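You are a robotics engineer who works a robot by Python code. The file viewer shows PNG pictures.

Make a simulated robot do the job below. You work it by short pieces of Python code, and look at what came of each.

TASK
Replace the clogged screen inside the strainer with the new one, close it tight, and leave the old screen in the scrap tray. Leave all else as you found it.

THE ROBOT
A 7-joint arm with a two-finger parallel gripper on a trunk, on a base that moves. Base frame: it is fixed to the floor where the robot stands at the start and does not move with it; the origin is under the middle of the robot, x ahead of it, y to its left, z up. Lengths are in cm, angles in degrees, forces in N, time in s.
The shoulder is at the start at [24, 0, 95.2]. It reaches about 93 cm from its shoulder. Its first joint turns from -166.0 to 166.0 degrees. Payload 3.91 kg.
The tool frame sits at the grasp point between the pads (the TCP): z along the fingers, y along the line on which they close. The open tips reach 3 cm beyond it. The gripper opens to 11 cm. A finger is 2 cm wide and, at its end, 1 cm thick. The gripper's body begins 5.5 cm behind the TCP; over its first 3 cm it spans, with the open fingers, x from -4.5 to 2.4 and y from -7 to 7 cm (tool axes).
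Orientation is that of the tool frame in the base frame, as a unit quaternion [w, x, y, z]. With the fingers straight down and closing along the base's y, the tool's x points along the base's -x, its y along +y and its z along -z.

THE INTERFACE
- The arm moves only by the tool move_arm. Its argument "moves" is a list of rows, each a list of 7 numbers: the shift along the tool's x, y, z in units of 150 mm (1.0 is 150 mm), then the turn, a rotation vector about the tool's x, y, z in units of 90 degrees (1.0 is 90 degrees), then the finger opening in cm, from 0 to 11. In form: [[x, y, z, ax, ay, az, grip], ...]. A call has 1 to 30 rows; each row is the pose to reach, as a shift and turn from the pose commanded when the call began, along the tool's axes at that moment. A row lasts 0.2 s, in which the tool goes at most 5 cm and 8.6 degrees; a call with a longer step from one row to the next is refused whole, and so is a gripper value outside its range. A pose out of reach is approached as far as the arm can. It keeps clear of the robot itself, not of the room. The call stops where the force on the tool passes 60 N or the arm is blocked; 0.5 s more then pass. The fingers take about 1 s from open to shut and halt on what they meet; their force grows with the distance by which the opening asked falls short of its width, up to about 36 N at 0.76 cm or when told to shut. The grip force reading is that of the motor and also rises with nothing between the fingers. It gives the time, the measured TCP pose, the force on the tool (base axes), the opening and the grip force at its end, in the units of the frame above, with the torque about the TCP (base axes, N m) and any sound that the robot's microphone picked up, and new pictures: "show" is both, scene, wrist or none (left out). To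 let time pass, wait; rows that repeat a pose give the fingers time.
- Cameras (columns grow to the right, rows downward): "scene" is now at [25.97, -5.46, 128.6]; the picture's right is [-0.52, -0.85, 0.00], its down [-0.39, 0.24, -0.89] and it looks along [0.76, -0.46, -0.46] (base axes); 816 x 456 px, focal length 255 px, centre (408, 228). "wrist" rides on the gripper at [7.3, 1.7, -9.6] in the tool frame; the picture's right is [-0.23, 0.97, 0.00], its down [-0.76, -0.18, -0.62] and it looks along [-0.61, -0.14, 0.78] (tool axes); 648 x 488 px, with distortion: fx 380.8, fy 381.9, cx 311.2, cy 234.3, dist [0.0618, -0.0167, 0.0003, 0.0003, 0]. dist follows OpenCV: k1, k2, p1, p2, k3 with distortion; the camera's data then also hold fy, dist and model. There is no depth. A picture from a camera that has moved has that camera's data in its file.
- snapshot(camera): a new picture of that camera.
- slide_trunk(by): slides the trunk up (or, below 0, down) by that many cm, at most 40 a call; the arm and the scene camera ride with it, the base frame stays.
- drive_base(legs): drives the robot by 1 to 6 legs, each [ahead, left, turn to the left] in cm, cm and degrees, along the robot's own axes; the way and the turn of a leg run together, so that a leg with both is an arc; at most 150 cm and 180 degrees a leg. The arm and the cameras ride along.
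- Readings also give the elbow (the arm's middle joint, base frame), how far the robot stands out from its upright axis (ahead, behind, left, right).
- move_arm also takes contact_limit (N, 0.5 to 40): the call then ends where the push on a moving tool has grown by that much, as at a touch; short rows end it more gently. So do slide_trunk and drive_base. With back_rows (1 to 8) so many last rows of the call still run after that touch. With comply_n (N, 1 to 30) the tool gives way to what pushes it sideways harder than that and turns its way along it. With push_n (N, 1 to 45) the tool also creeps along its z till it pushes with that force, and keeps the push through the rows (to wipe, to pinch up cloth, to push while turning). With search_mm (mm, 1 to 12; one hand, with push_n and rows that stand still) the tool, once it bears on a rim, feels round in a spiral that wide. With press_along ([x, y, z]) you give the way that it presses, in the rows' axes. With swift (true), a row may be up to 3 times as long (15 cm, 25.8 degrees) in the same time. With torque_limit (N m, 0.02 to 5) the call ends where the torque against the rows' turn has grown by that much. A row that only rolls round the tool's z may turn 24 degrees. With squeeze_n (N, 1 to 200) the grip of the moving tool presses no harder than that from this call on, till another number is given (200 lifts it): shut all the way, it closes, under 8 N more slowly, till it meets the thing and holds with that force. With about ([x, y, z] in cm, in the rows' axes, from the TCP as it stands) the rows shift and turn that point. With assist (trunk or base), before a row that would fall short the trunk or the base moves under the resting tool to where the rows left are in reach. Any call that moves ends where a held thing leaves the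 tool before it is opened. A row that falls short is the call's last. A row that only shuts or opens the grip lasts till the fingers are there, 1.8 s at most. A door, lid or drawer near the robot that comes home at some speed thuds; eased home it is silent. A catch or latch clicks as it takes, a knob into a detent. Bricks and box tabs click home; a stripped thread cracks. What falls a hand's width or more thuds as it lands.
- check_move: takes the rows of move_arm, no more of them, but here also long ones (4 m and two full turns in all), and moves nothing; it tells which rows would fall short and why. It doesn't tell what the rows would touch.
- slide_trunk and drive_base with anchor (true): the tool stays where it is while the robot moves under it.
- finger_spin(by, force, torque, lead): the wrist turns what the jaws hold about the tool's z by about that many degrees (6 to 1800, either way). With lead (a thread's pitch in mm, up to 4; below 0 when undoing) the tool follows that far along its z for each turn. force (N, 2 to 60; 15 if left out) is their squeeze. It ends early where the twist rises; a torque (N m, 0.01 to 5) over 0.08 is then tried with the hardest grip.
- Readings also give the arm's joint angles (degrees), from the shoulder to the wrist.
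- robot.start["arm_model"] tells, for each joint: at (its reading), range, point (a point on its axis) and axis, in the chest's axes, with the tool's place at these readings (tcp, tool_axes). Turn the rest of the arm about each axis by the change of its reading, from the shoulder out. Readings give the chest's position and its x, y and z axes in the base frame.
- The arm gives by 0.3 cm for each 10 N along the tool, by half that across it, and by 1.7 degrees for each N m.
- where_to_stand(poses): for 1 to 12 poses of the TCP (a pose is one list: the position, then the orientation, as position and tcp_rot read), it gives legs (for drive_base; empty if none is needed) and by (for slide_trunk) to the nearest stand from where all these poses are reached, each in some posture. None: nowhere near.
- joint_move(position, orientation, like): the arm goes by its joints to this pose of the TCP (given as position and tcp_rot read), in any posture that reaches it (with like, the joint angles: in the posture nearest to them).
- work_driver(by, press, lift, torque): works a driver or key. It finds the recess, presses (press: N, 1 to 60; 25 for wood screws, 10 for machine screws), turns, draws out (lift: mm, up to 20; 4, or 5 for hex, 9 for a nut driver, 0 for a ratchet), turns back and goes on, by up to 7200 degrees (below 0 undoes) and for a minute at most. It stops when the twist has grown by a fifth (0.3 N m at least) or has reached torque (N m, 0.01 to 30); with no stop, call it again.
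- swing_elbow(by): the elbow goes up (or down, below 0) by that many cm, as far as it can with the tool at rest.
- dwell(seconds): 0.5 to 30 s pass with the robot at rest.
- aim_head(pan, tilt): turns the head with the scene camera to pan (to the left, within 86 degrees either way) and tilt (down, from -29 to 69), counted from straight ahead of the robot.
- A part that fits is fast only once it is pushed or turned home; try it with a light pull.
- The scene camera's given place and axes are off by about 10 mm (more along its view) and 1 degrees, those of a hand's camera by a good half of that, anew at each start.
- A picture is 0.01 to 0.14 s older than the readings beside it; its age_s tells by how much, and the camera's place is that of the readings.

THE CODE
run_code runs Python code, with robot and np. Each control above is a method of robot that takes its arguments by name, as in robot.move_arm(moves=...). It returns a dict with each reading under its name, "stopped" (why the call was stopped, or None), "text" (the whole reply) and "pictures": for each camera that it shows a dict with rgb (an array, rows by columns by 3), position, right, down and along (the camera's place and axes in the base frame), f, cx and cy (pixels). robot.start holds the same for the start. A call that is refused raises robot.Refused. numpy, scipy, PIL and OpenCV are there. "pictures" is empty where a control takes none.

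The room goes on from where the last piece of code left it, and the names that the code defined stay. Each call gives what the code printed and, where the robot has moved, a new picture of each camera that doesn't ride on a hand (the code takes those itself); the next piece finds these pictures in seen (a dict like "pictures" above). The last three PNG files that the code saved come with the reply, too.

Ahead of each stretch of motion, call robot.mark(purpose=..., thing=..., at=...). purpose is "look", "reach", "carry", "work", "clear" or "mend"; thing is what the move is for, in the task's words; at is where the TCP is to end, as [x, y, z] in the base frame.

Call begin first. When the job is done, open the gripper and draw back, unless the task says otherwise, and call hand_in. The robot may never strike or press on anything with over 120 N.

Request:
begin()

```text
The code runs in /workdir/runs/start0.
time: 0.0
position: [50.69, -22.66, 113.75]
tcp_rot: [0.0, 0.0, 1.0, 0.001]
force: [0.3, -0.2, 0.3]
ft_torque: [0.0, 0.01, -0.02]
finger_gap: 10.99
gripper_force: 0.1
joint angles: [-23.6, 123.4, 52.4, 98.2, 47.0, 115.2, 83.8]
elbow: [51.63, 9.03, 116.94]
trunk travel left (down, up): [-46.7, 21.6]
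robot x, y, heading: [-0.1, 0.26, 0.0]
stands out: [59.1, 34.0, 34.0, 34.0]
chest position: [14.1, -0.06, 95.13]
chest axes: [[1.0, 0.0, 0.0], [0.0, 1.0, 0.0], [0.0, 0.0, 1.0]]
head pan, tilt: [-31.4, 27.1]
at 0 s; pictures: scene
```

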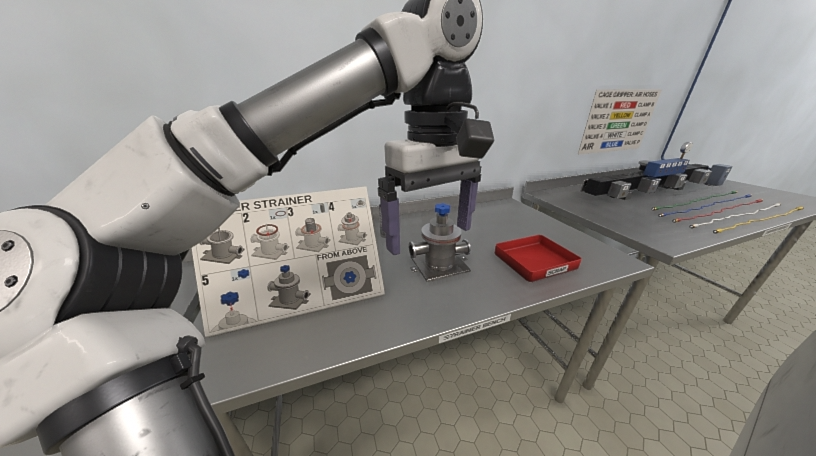

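```python
from PIL import Image
import cv2
print(robot.start.keys())
print(robot.start['arm_model'])
s=robot.snapshot(camera='scene'); w=robot.snapshot(camera='wrist')
print(s['text'])
ps=s['pictures']['scene']; pw=w['pictures']['wrist']
print({k:v for k,v in ps.items() if k!='rgb'})
print({k:v for k,v in pw.items() if k!='rgb'})
def crop(p,box,k,name):
    im=Image.fromarray(p['rgb']).crop(box); im=im.resize((im.width*k,im.height*k),Image.LANCZOS); im.save(name)
crop(ps,(180,170,400,345),5,'card.png')
crop(ps,(390,185,600,300),5,'str.png')
crop(pw,(0,0,648,488),2,'wrist.png')
```

```text
dict_keys(['stopped', 'text', 'time', 'position', 'tcp_rot', 'force', 'ft_torque', 'finger_gap', 'gripper_force', 'joint angles', 'elbow', 'trunk travel left (down, up)', 'robot x, y, heading', 'stands out', 'chest position', 'chest axes', 'head pan, tilt', 'pictures', 'arm_model'])
{'at': [-23.65, 123.41, 52.43, 98.16, 46.99, 115.16, 83.79], 'range': [[-164.0, 164.0], [-66.0, 124.0], [-147.0, 147.0], [2.0, 147.0], [-164.0, 164.0], [-115.0, 115.0], [-172.0, 172.0]], 'point': [[10.0, 0.0, 10.0], [10.0, 0.0, 0.0], [18.26, 3.62, 5.95], [37.57, 9.02, 21.62], [39.11, -0.61, 28.7], [36.7, -22.63, 39.12], [36.7, -22.63, 32.12]], 'axis': [[0.0, 0.0, -1.0], [0.4011, -0.916, 0.0], [0.7647, 0.3348, 0.5506], [0.6443, -0.3835, -0.6617], [-0.0983, -0.8995, 0.4257], [0.9941, -0.1086, 0.0], [-0.0001, -0.0005, -1.0]], 'slides': [False, False, False, False, False, False, False], 'tcp': [36.7, -22.64, 18.62], 'tool_axes': [[-1.0, 0.0005, 0.0001], [0.0005, 1.0, -0.0005], [-0.0001, -0.0005, -1.0]]}
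taken
{'position': array([ 25.97,  -5.46, 128.6 ]), 'right': array([-0.5203, -0.854 ,  0.    ]), 'down': array([-0.3886,  0.2368, -0.8905]), 'along': array([ 0.7604, -0.4634, -0.455 ]), 'f': 254.9, 'cx': 408.0, 'cy': 228.0, 'age_s': 0.097}
{'position': array([ 43.57, -20.81, 123.29]), 'right': array([ 2.276e-01,  9.737e-01, -8.000e-04]), 'down': array([ 0.7613, -0.1774,  0.6237]), 'along': array([ 0.6072, -0.1426, -0.7816]), 'f': 380.8, 'cx': 311.2, 'cy': 234.3, 'fy': 381.9, 'dist': array([ 0.0618, -0.0167,  0.0003,  0.0003,  0.    ]), 'model': 'radial', 'age_s': 0.128}
at 0 s; pictures: card.png, str.png, wrist.png
```

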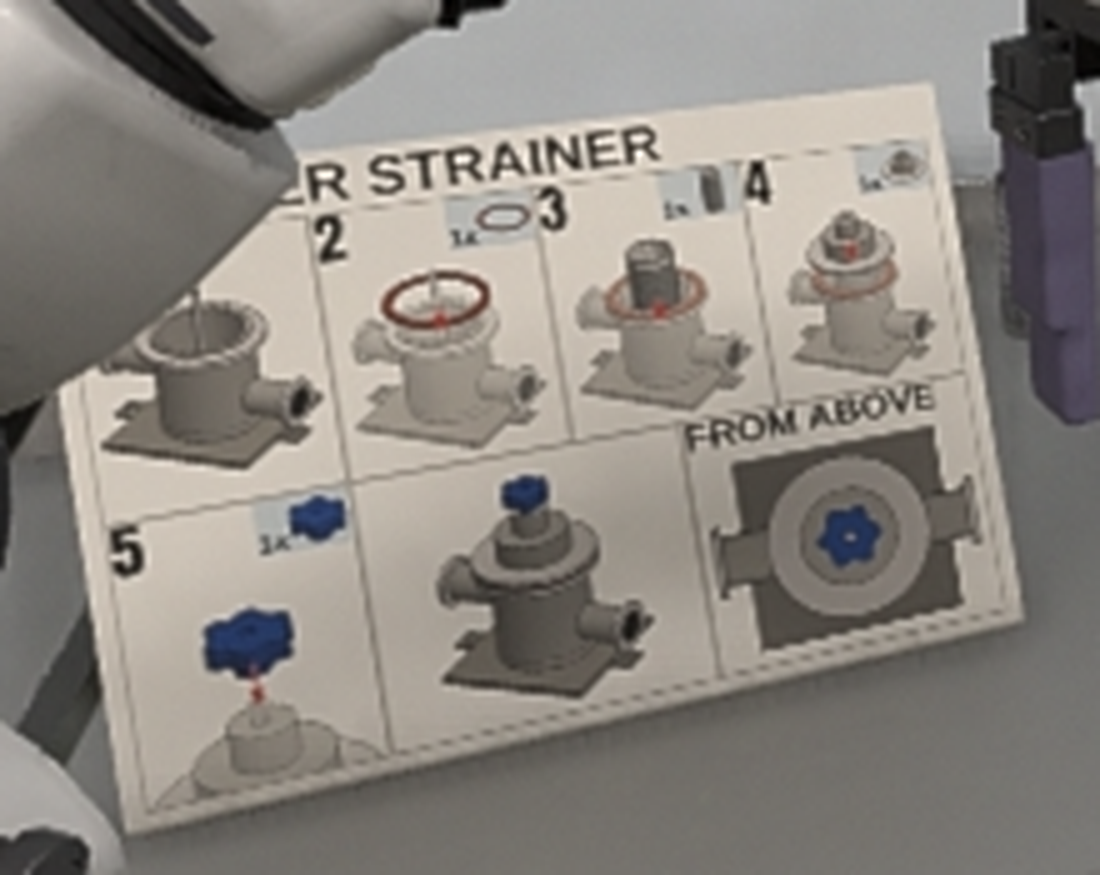

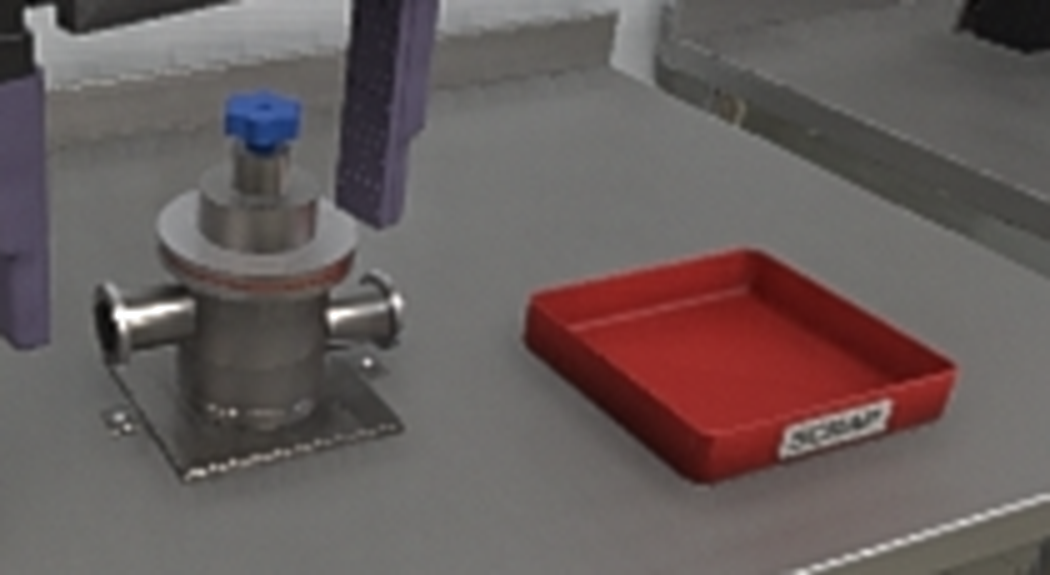

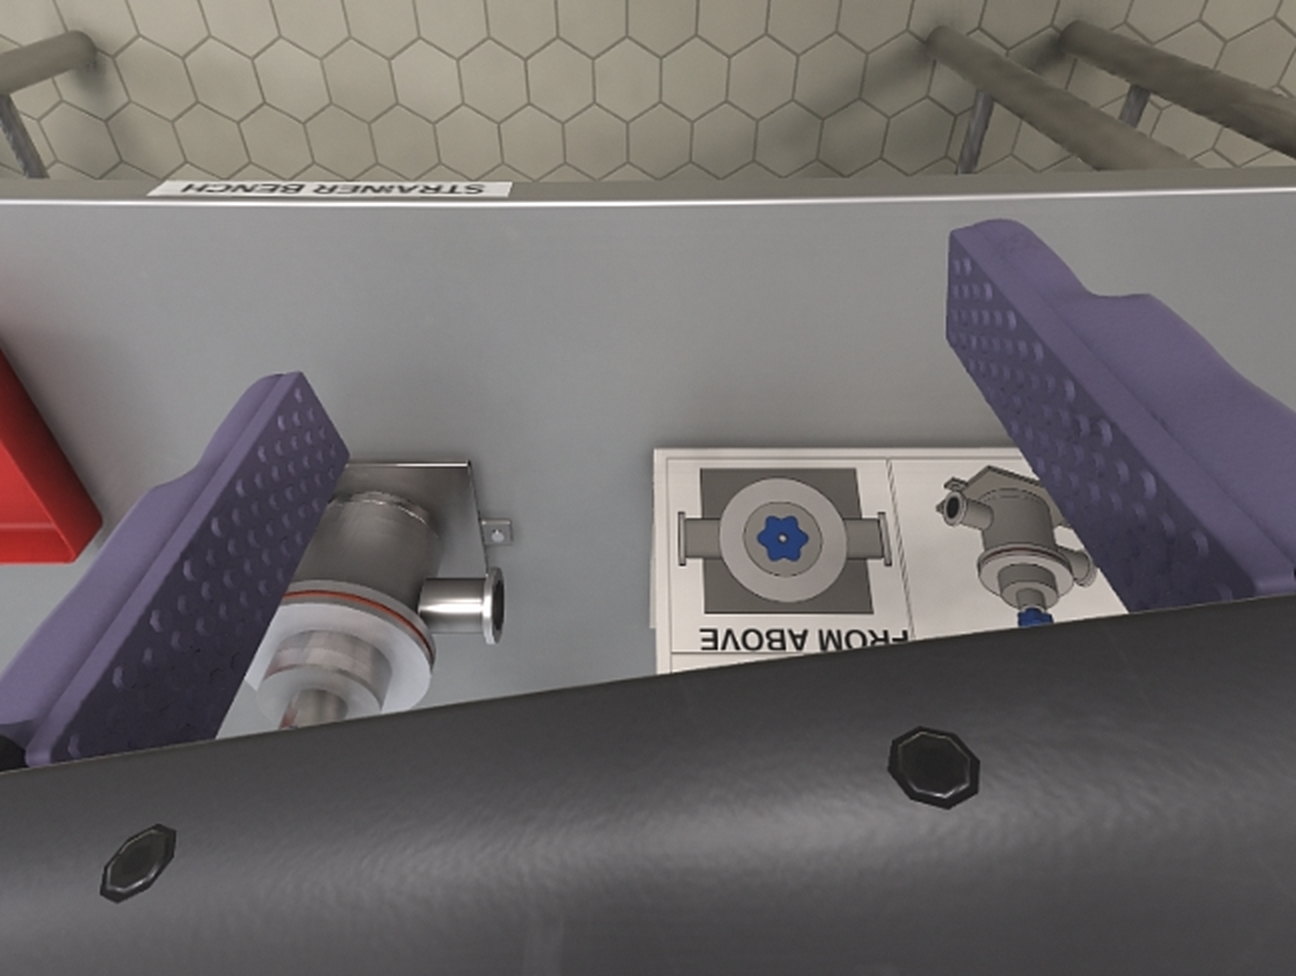

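```python
from scipy.spatial.transform import Rotation as Rot
def ray(p,u,v):
    if 'dist' in p:
        K=np.array([[p['f'],0,p['cx']],[0,p['fy'],p['cy']],[0,0,1]])
        x,y=cv2.undistortPoints(np.array([[[u,v]]],float),K,np.array(p['dist']))[0,0]
    else:
        x=(u-p['cx'])/p['f']; y=(v-p['cy'])/p['f']
    d=p['along']+x*p['right']+y*p['down']
    return np.array(p['position'],float), d/np.linalg.norm(d)
def proj(p,P):
    P=np.atleast_2d(np.array(P,float))-p['position']
    c=np.stack([P@p['right'],P@p['down'],P@p['along']],1)
    if 'dist' in p:
        K=np.array([[p['f'],0,p['cx']],[0,p['fy'],p['cy']],[0,0,1]])
        return cv2.projectPoints(c,np.zeros(3),np.zeros(3),K,np.array(p['dist']))[0][:,0]
    return np.stack([p['cx']+p['f']*c[:,0]/c[:,2],p['cy']+p['f']*c[:,1]/c[:,2]],1)
def onz(p,u,v,z):
    o,d=ray(p,u,v); return o+d*(z-o[2])/d[2]
def tri(*obs):
    A=np.zeros((3,3));b=np.zeros(3);R=[]
    for p,u,v in obs:
        o,d=ray(p,u,v);M=np.eye(3)-np.outer(d,d);A+=M;b+=M@o;R.append((o,M))
    X=np.linalg.solve(A,b)
    return X,[round(float(np.linalg.norm(M@(X-o))),2) for o,M in R]
np.set_printoptions(precision=2,suppress=True)
print('plate near-left',tri((ps,390+187/5,185+477/5),(pw,469/2,463/2)))
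print('bolt left',tri((ps,390+121/5,185+421/5),(pw,497/2,533/2)))
print('card corner',tri((ps,180+1022/5,170+618/5),(pw,654/2,450/2)))
print('tray',tri((ps,390+529/5,185+299/5),(pw,72/2,560/2)))
print('flange',tri((ps,390+108/5,185+323/5),(pw,496/2,605/2)))
ps0,pw0=ps,pw
crop(ps,(0,0,816,456),2,'scene.png')
```

```text
plate near-left (array([ 69.36, -37.16,  86.01]), [0.65, 0.65])
bolt left (array([ 76.34, -37.71,  85.03]), [0.5, 0.5])
card corner (array([ 71.58, -25.78,  85.19]), [0.57, 0.57])
tray (array([ 70.74, -64.58,  87.23]), [0.46, 0.46])
flange (array([ 75.46, -36.34,  92.53]), [0.41, 0.41])
at 0 s; pictures: scene.png
```

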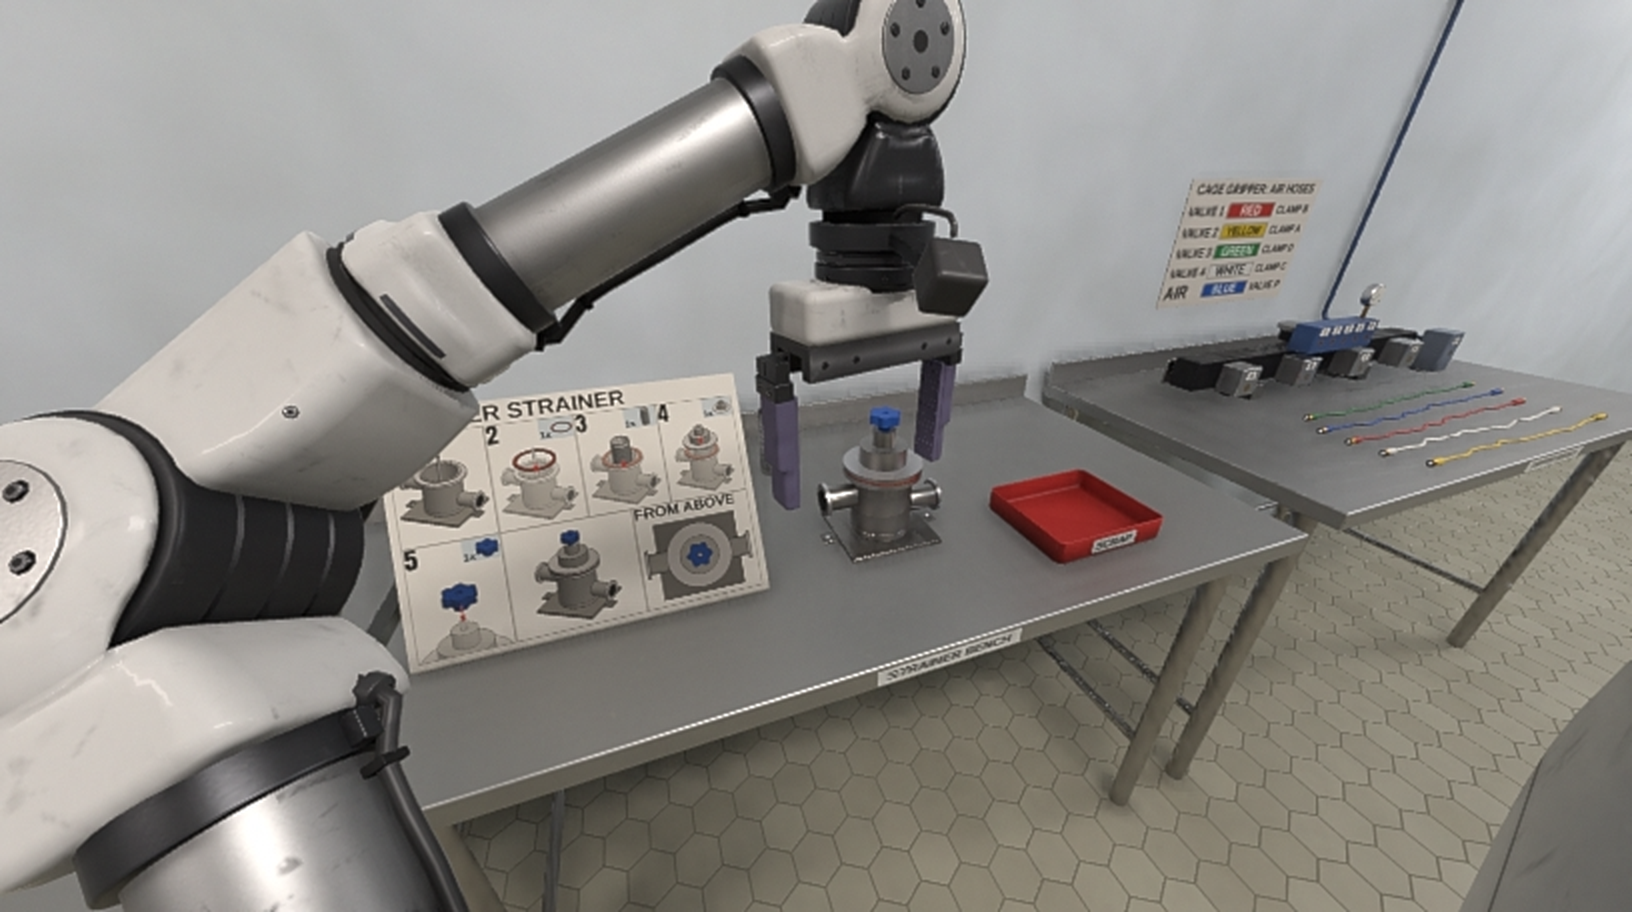

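```python
crop(ps,(360,190,420,260),14,'a.png')
Z=85.0
for n,(u,v) in dict(frontL=(425/2,810/2),frontR=(1305/2,535/2),backR=(1028/2,398/2),backM=(820/2,425/2),scr=(384,237),trayNL=(390+700/5,185+483/5),trayNR=(390+945/5,185+415/5),trayFL=(390+527/5,185+345/5),plNL=(390+187/5,185+480/5),plNR=(390+402/5,185+432/5),cardL=(180+130/5,170+833/5),cardR=(180+1022/5,170+618/5)).items():
    print(n,onz(ps,u,v,Z))
for u,v in [(0,201),(640,205),(1296,189),(469,463),(654,450),(1020,450)]:
    print(onz(pw,u/2,v/2,Z))
for z in (100,102,104,106): print(onz(ps,390+262/5,185+104/5,z))
```

```text
frontL [62.11  9.   85.  ]
frontR [ 40.76 -97.06  85.  ]
backR [  98.48 -109.68   85.  ]
backM [110.8  -58.16  85.  ]
scr [ 97.29 -39.04  85.  ]
trayNL [ 55.14 -61.29  85.  ]
trayNR [ 51.66 -78.71  85.  ]
trayFL [ 69.29 -63.94  85.  ]
plNL [ 69.56 -38.09  85.  ]
plNR [ 66.71 -50.89  85.  ]
cardL [78.6  10.96 85.  ]
cardR [ 71.12 -26.07  85.  ]
[ 50.13 -53.66  85.  ]
[ 57.09 -23.1   85.  ]
[63.93  7.75 85.  ]
[ 70.65 -37.23  85.  ]
[ 72.31 -25.51  85.  ]
[77.48 -3.41 85.  ]
[ 80.83 -50.87 100.  ]
[ 77.   -47.69 102.  ]
[ 73.16 -44.52 104.  ]
[ 69.32 -41.34 106.  ]
at 0 s; pictures: a.png
```

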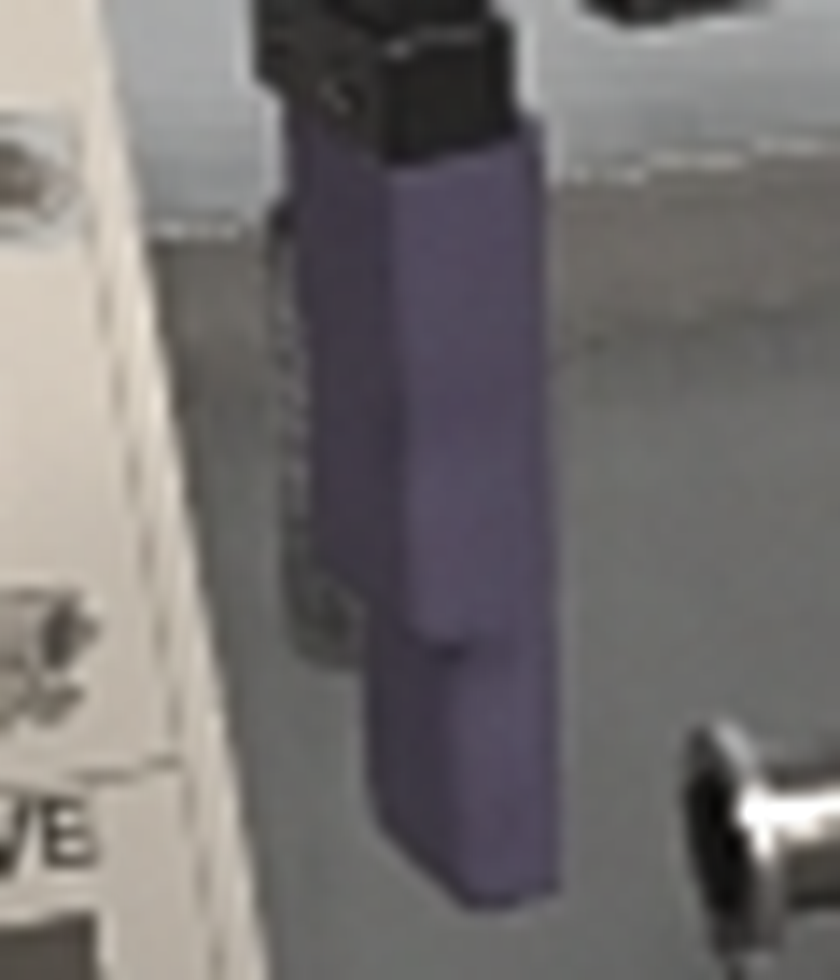

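```python
def Rdown(yaw): return Rot.from_euler('z',yaw,degrees=True)*Rot.from_quat([0,1,0,0])
def q(R):
    x,y,z,w=R.as_quat(); return [float(w),float(x),float(y),float(z)]
def fromq(a): return Rot.from_quat([a[1],a[2],a[3],a[0]])
Q=q(Rdown(-12.7))
poses=[[74.5,-45.5,104]+Q,[74.5,-45.5,122]+Q,[99,-41,95]+Q,[99,-41,110]+Q,[61,-71.5,98]+Q,[60,-38,88]+Q]
print(robot.where_to_stand(poses=poses)['text'])
```

```text
legs: [[22.5, -15.0, 0.0]]
by: 20.0
at 0 s; pictures: scene
```

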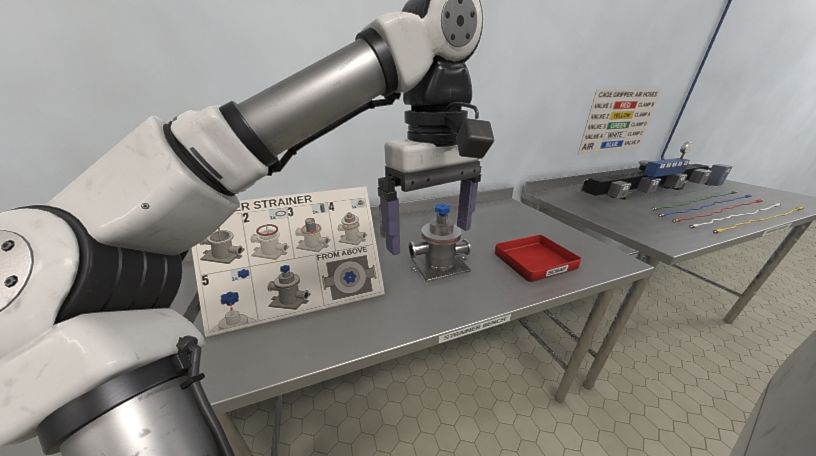

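```python
from scipy.optimize import least_squares
AM=robot.start['arm_model']
def fk(qd):
    R=np.eye(3);t=np.zeros(3);pts=[]
    for i in range(7):
        p=np.array(AM['point'][i]);a=np.array(AM['axis'][i]);pts.append(R@p+t)
        Ri=Rot.from_rotvec(a/np.linalg.norm(a)*np.radians(qd[i]-AM['at'][i])).as_matrix()
        t=R@(p-Ri@p)+t;R=R@Ri
    return R@np.array(AM['tcp'])+t, R@np.array(AM['tool_axes']).T,pts
rg=np.array(AM['range'])
def ik(P,R,stand,up,q0=None):
    Rz=Rot.from_euler('z',stand[2],degrees=True)
    c=np.array([stand[0],stand[1],0])+Rz.apply([14.2,-0.3,95.13+up])
    Pc=Rz.inv().apply(np.array(P)-c);Rc=(Rz.inv()*R)
    q0=np.clip(np.array(AM['at'] if q0 is None else q0),rg[:,0]+1,rg[:,1]-1)
    def f(x):
        p,r,_=fk(x); return np.r_[p-Pc,20*(Rot.from_matrix(r)*Rc.inv()).as_rotvec(),0.001*(x-q0)]
    s=least_squares(f,q0,bounds=(rg[:,0],rg[:,1])); return s.x,np.linalg.norm(s.fun[:6])
for st,up in [((14,-16,-12.7),15),((14,-16,-12.7),19),((16,-18,-12.7),19)]:
    print(st,up)
    for P in poses+[[99,-41,118]]:
        print(P[:3],*ik(P[:3],Rdown(-12.7),st,up))
```

```text
(14, -16, -12.7) 15
[74.5, -45.5, 104] [-37.33 101.38  75.75 111.62  74.02  98.72 103.05] 0.00014682063505141663
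[74.5, -45.5, 122] [-31.93 113.09  61.09  93.12  62.7  115.   106.61] 9.282640799113198e-05
[99, -41, 95] [-27.56  95.76  90.19  64.48  84.72  92.3  142.98] 0.0003177359082797239
[99, -41, 110] [-22.92 106.5   83.65  53.01  80.3  104.8  147.72] 0.0005231377620012565
[61, -71.5, 98] [  6.31 100.14  87.86  90.36  79.85  92.04  82.96] 0.00012846747253472514
[60, -38, 88] [-49.16  94.65  94.95 145.9   91.49  83.37  83.37] 0.00036789194145536686
[99, -41, 118] [-15.79 113.04  83.7   37.79  80.09 111.78 154.8 ] 0.0010731412523972972
(14, -16, -12.7) 19
[74.5, -45.5, 104] [-37.87  99.42  80.25 113.83  77.41  94.97 102.67] 0.00016869160128809985
[74.5, -45.5, 122] [-33.38 109.74  63.21  98.47  64.74 111.71 105.24] 9.17150035220887e-05
[99, -41, 95] [-27.78  93.03  92.47  65.21  86.22  89.02 142.66] 0.00030445316099504823
[99, -41, 110] [-24.89 103.49  84.87  57.63  81.17 101.43 145.76] 0.00042889713034684917
[61, -71.5, 98] [ 6.18 96.88 90.36 91.49 83.14 89.46 82.38] 0.00014025693367851472
[60, -38, 88] [-48.1   92.81 102.93 145.01  99.05  80.31  82.63] 0.00042256955705787837
[99, -41, 118] [-20.1  109.67  83.11  46.74  79.83 108.23 150.52] 0.0006914888524965691
(16, -18, -12.7) 19
[74.5, -45.5, 104] [-41.4   98.98  78.84 119.18  76.68  95.21 100.73] 0.00018355529810016411
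[74.5, -45.5, 122] [-36.55 108.54  60.22 103.62  62.97 112.5  102.47] 9.177467752304653e-05
[99, -41, 95] [-33.06  93.33  92.34  73.35  86.15  88.71 139.81] 0.00024471832065676893
[99, -41, 110] [-30.69 103.28  83.17  66.53  80.34 101.4  142.39] 0.00031067045994585325
[61, -71.5, 98] [ 4.04 97.31 90.05 97.78 82.77 88.96 78.24] 0.00015030036056401156
[60, -38, 88] [-49.73  93.98 104.11 147.    97.54  79.59  82.69] 1.1090404874156563
[99, -41, 118] [-26.93 109.28  80.29  57.31  78.35 108.2  146.09] 0.000446287080094677
at 0 s; pictures: none, as the robot has not moved
```

```python
robot.mark(purpose='reach',thing='strainer',at=[59,-49,130.7])
r=robot.slide_trunk(by=17); print(r['text'])
ps1=robot.snapshot(camera='scene')['pictures']['scene']; pw1=robot.snapshot(camera='wrist')['pictures']['wrist']
r=robot.drive_base(legs=[[15.8,-13.8,-12.7]]); print(r['text'])
ps2=robot.snapshot(camera='scene')['pictures']['scene']; pw2=robot.snapshot(camera='wrist')['pictures']['wrist']
crop(ps1,(0,0,816,456),2,'a.png');crop(ps2,(0,0,816,456),2,'b.png');crop(pw2,(0,0,648,488),2,'c.png')
```

```text
time: 2.7
position: [50.69, -22.62, 130.63]
tcp_rot: [0.0, 0.0, 1.0, 0.001]
force: [0.3, 0.8, 0.0]
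ft_torque: [-0.01, -0.02, 0.0]
finger_gap: 10.99
gripper_force: 0.0
joint angles: [-23.6, 123.3, 52.4, 98.3, 47.0, 115.2, 83.7]
elbow: [51.56, 9.21, 133.62]
trunk travel left (down, up): [-63.7, 4.6]
robot x, y, heading: [-0.1, 0.26, 0.0]
stands out: [59.1, 34.0, 34.0, 34.0]
chest position: [14.03, -0.0, 112.1]
chest axes: [[1.0, 0.0, -0.0001], [0.0, 1.0, 0.0], [0.0001, 0.0, 1.0]]
head pan, tilt: [-31.4, 27.1]
time: 4.8
position: [58.8, -48.57, 130.83]
tcp_rot: [0.0, 0.112, 0.994, 0.001]
force: [0.6, -0.6, 0.6]
ft_torque: [-0.03, -0.04, 0.02]
finger_gap: 10.99
gripper_force: 0.0
joint angles: [-23.6, 123.4, 52.4, 98.2, 47.0, 115.2, 83.7]
elbow: [66.72, -17.87, 133.7]
trunk travel left (down, up): [-63.6, 4.6]
robot x, y, heading: [14.76, -14.88, -13.0]
stands out: [59.1, 34.0, 34.0, 34.0]
chest position: [28.03, -18.36, 112.13]
chest axes: [[0.9748, -0.2229, 0.0001], [0.2229, 0.9748, -0.0002], [0.0, 0.0002, 1.0]]
head pan, tilt: [-31.4, 27.1]
at 5 s; pictures: scene, a.png, b.png, c.png
```

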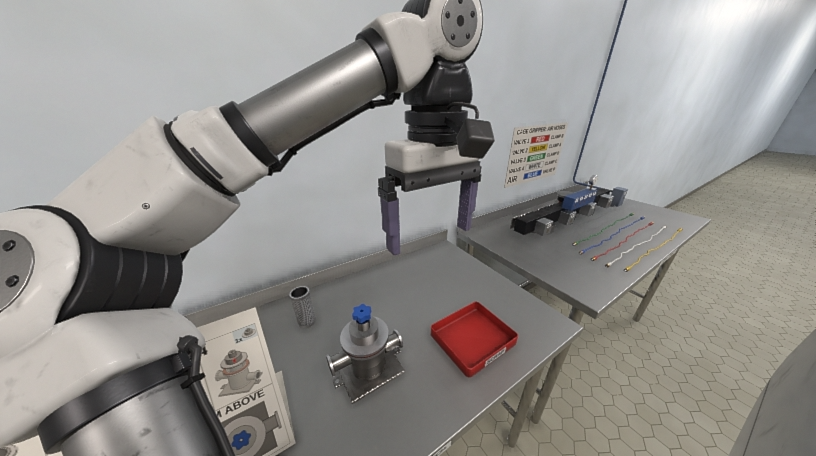

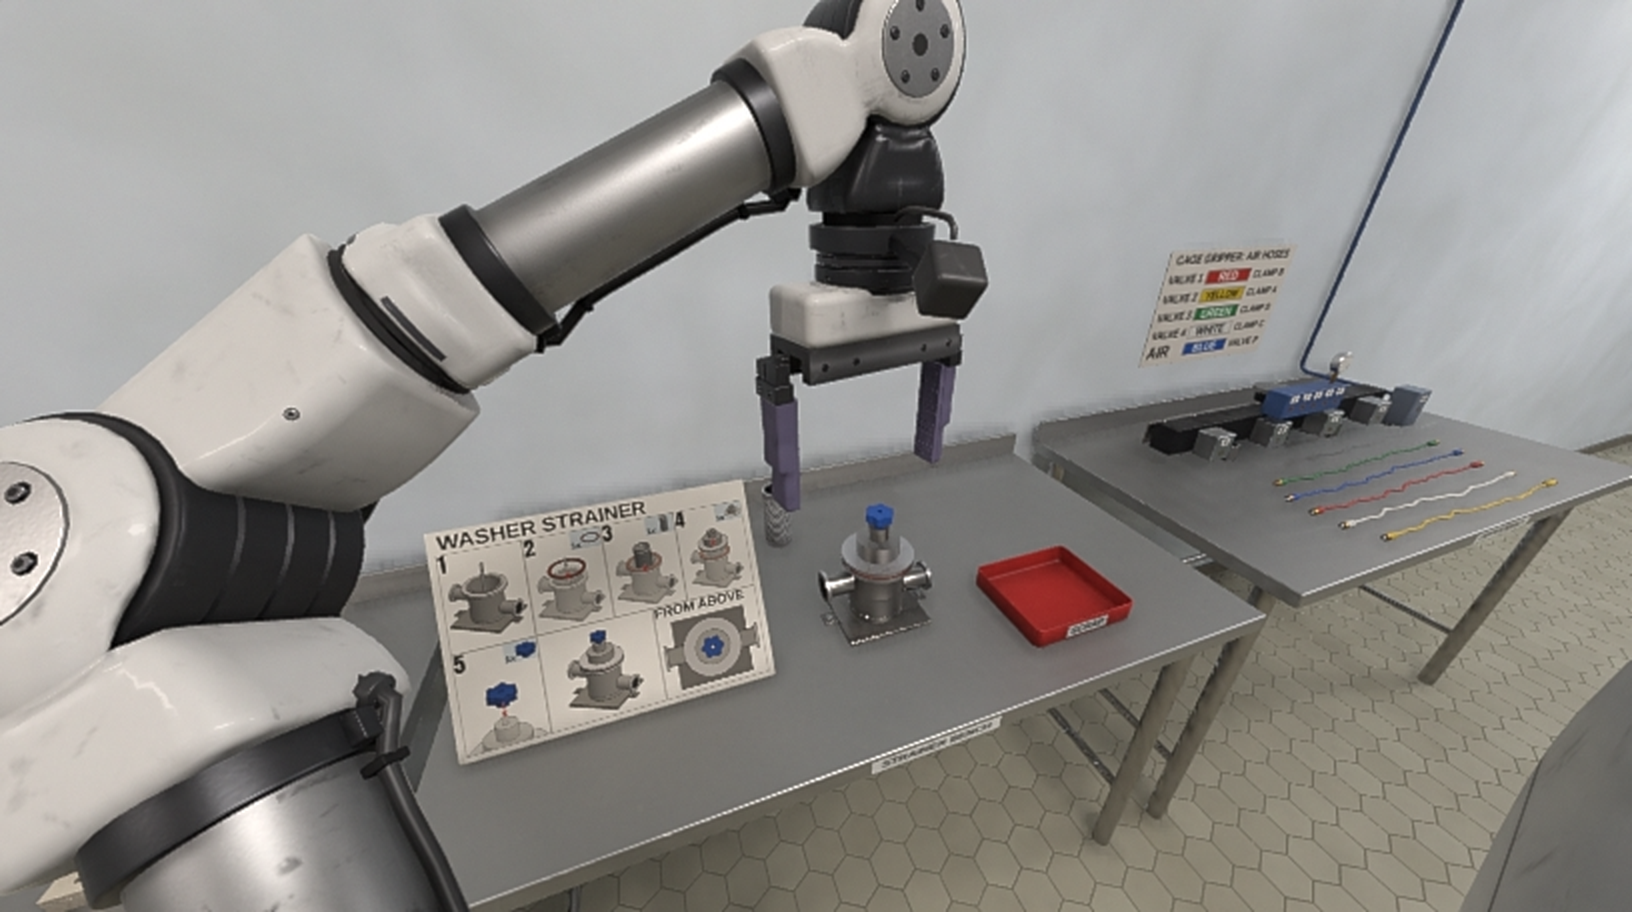

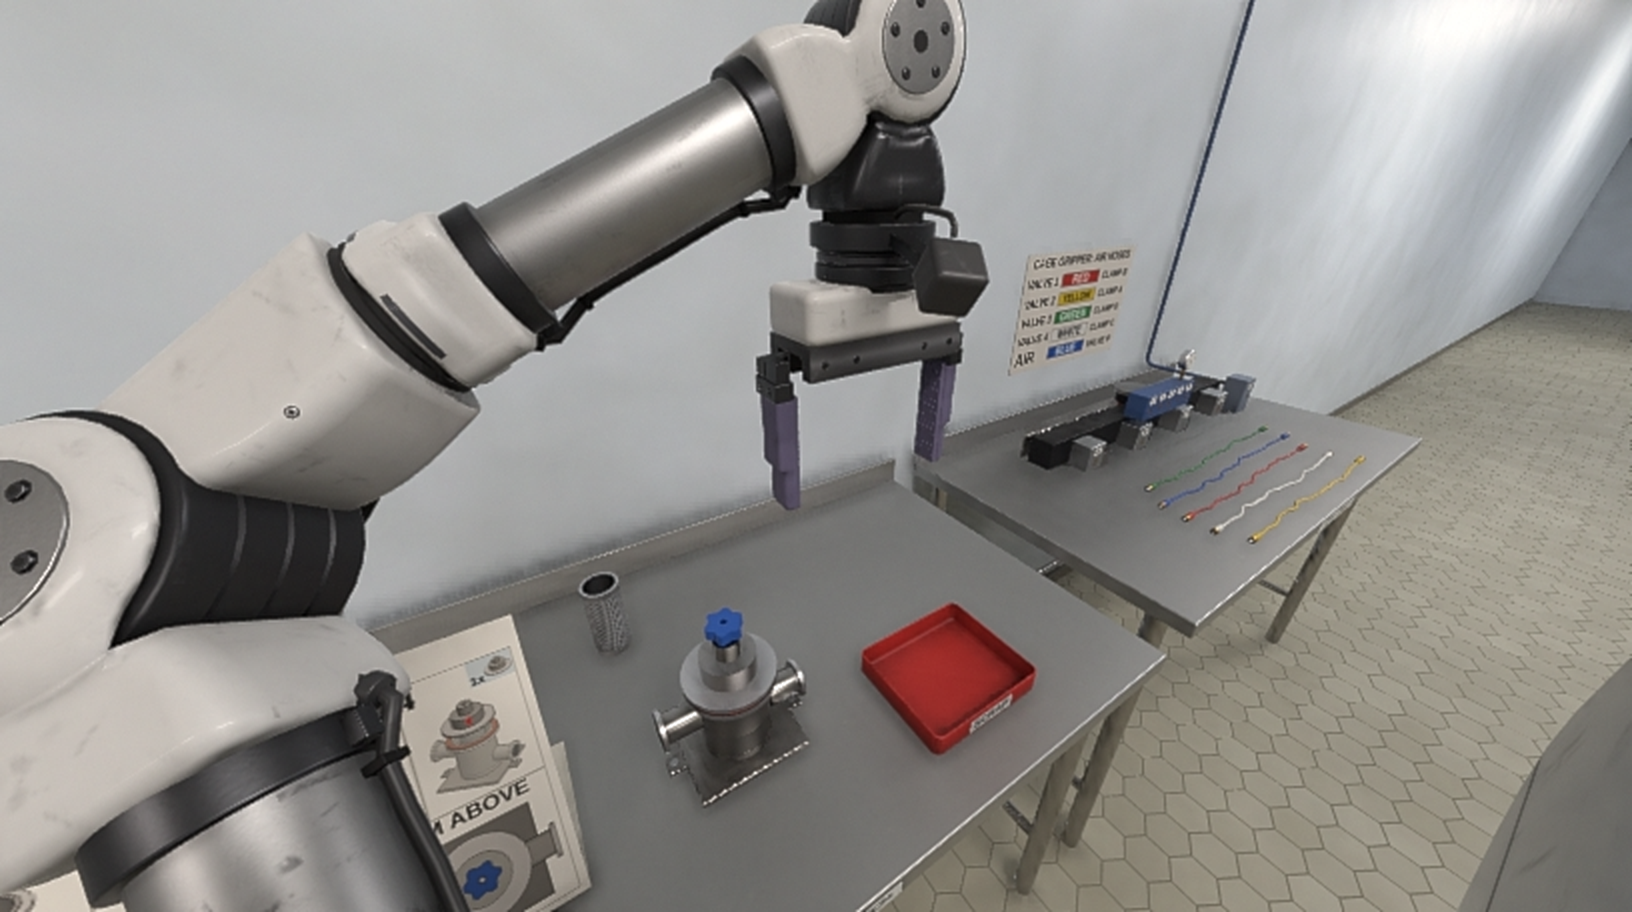

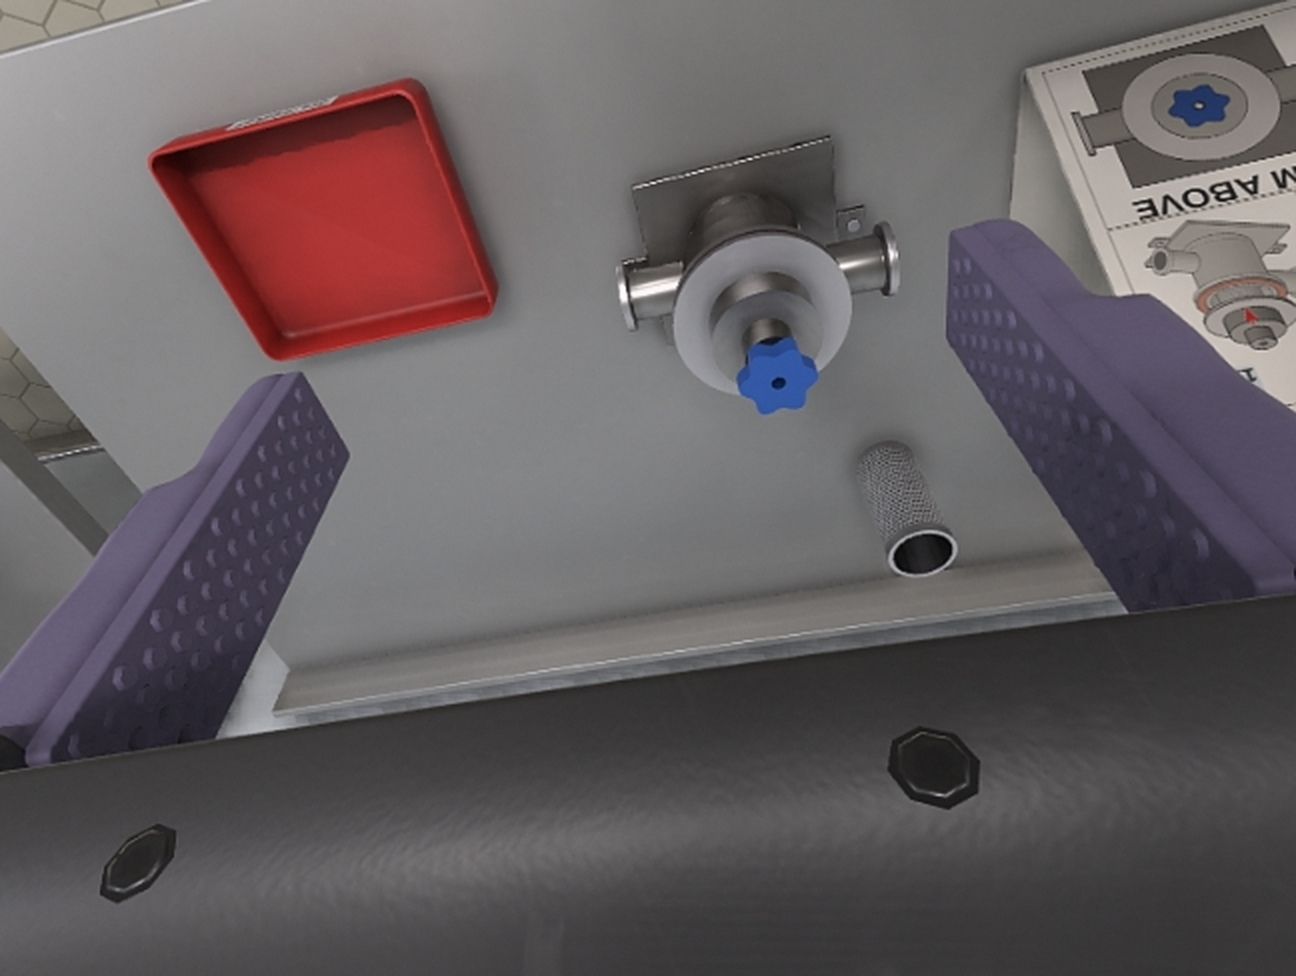

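```python
r2=r
crop(pw2,(300,60,490,300),5,'a.png');crop(ps2,(280,275,420,410),8,'b.png');crop(pw1,(0,0,648,488),2,'c.png')
print('knob',tri((ps2,724/2-.5,622/2-.5),(pw2,778/2-.5,383/2-.5),(ps0,390+262/5-.5,185+104/5-.5)))
print('screen',tri((ps2,599/2-.5,584/2-.5),(pw2,922/2-.5,552/2-.5)))
```

```text
knob (array([ 77.14, -48.01, 102.3 ]), [0.91, 0.6, 0.4])
screen (array([ 99.28, -42.94,  97.9 ]), [0.36, 0.36])
at 5 s; pictures: a.png, b.png, c.png
```

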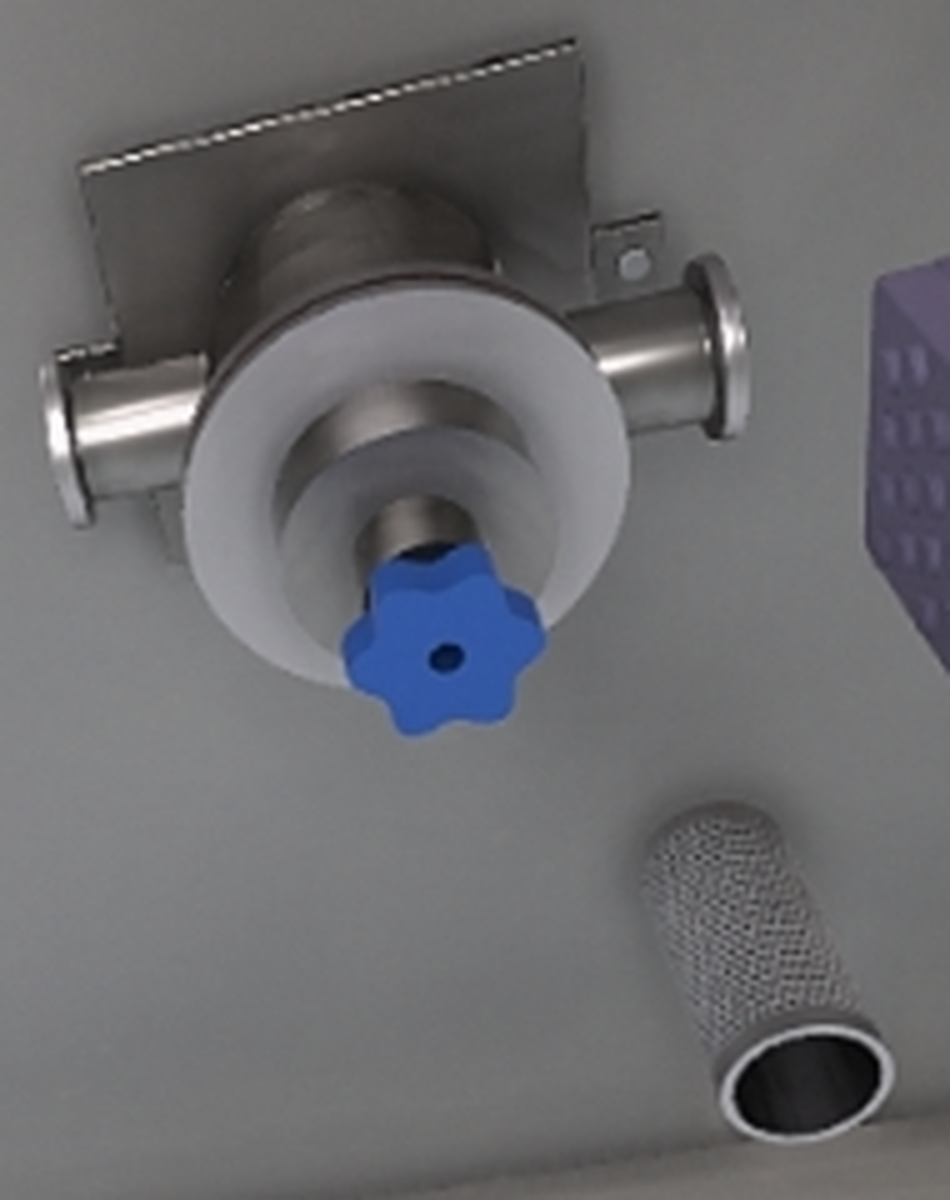

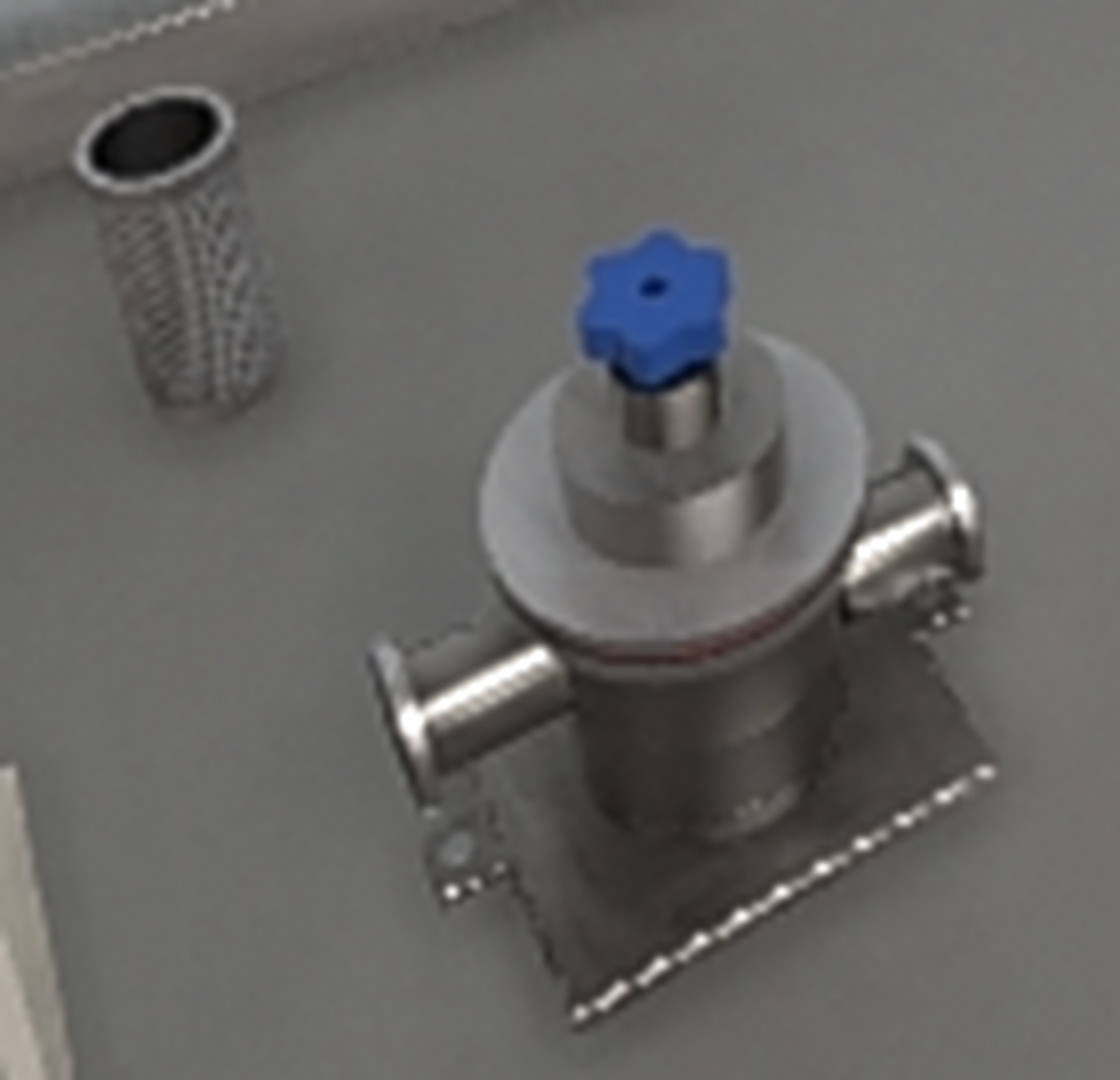

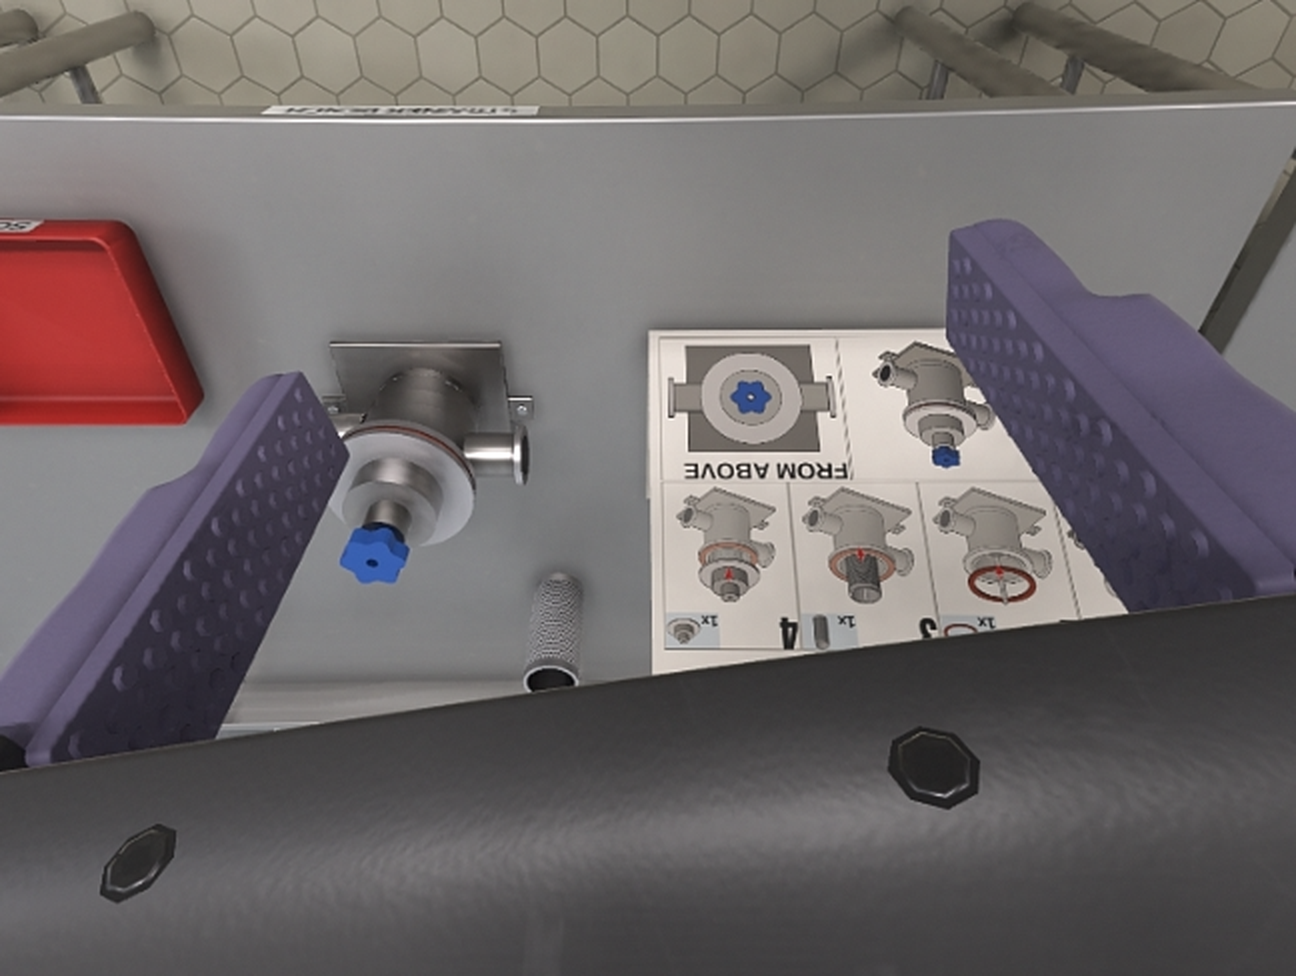

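```python
def c2(u,v): return (u/2-.5,v/2-.5)
def cA(u,v): return (300+u/5-.5,60+v/5-.5)
print('knob',tri((pw1,*c2(372,563)),(pw2,*cA(447,657))))
print('screen',tri((pw1,*c2(551.5,680)),(pw2,*cA(807,1083))))
print('plNL',tri((pw1,*c2(500,343)),(pw2,*cA(577,42)),(pw0,*c2(469,463))))
print('plNR',tri((pw1,*c2(331,343)),(pw2,*cA(80,168))))
print('bolt',tri((pw1,*c2(522,408)),(pw2,*cA(633,264)),(pw0,*c2(497,535))))
print('card',tri((pw1,*c2(649,331)),(pw2,*c2(1026,69)),(pw0,*c2(654,450))))
K,_=tri((pw1,*c2(372,563)),(pw2,*cA(447,657)))
for uv in [(547,637),(500,718),(408,735),(347,675),(388,590),(482,570)]:
    d=onz(pw2,*cA(*uv),K[2])-K; print(np.linalg.norm(d),np.degrees(np.arctan2(d[1],d[0])))
Rt=fromq(r2['tcp_rot']);Pt=np.array(r2['position'])
for pt in [(1,5.5,3),(-1,5.5,3),(1,-5.5,3),(-1,-5.5,3),(0,0,3),(0,0,0)]:
    print(pt,(proj(pw2,Pt+Rt.apply(pt))+.5)*2)
crop(pw2,(100,170,200,270),10,'a.png');crop(pw2,(450,90,550,190),10,'b.png');
Image.fromarray(pw1['rgb']).crop((320,235,540,330)).rotate(180).resize((1540,665),Image.LANCZOS).save('c.png')
```

```text
knob (array([ 78.12, -47.54, 101.13]), [0.11, 0.11])
screen (array([105.12, -42.62,  93.01]), [0.25, 0.25])
plNL (array([ 73.02, -38.74,  81.5 ]), [0.15, 0.15, 0.02])
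plNR (array([ 70.05, -53.23,  80.88]), [0.12, 0.12])
bolt (array([ 79.99, -39.02,  81.52]), [0.22, 0.25, 0.09])
card (array([ 74.65, -25.89,  81.79]), [0.15, 0.18, 0.08])
2.4183867901799267 74.48400640736396
2.456665006385582 14.695242417542959
2.4315318946535256 -40.081069299264456
2.3427609920503856 -101.06396331669663
2.3118612115543673 -164.5934306833277
2.3264038663968445 139.37449113384568
(1, 5.5, 3) [[918.59 256.41]]
(-1, 5.5, 3) [[917.28 357.83]]
(1, -5.5, 3) [[320.72 383.46]]
(-1, -5.5, 3) [[367.03 464.42]]
(0, 0, 3) [[615.19 371.64]]
(0, 0, 0) [[613.31 471.4 ]]
at 5 s; pictures: a.png, b.png, c.png
```

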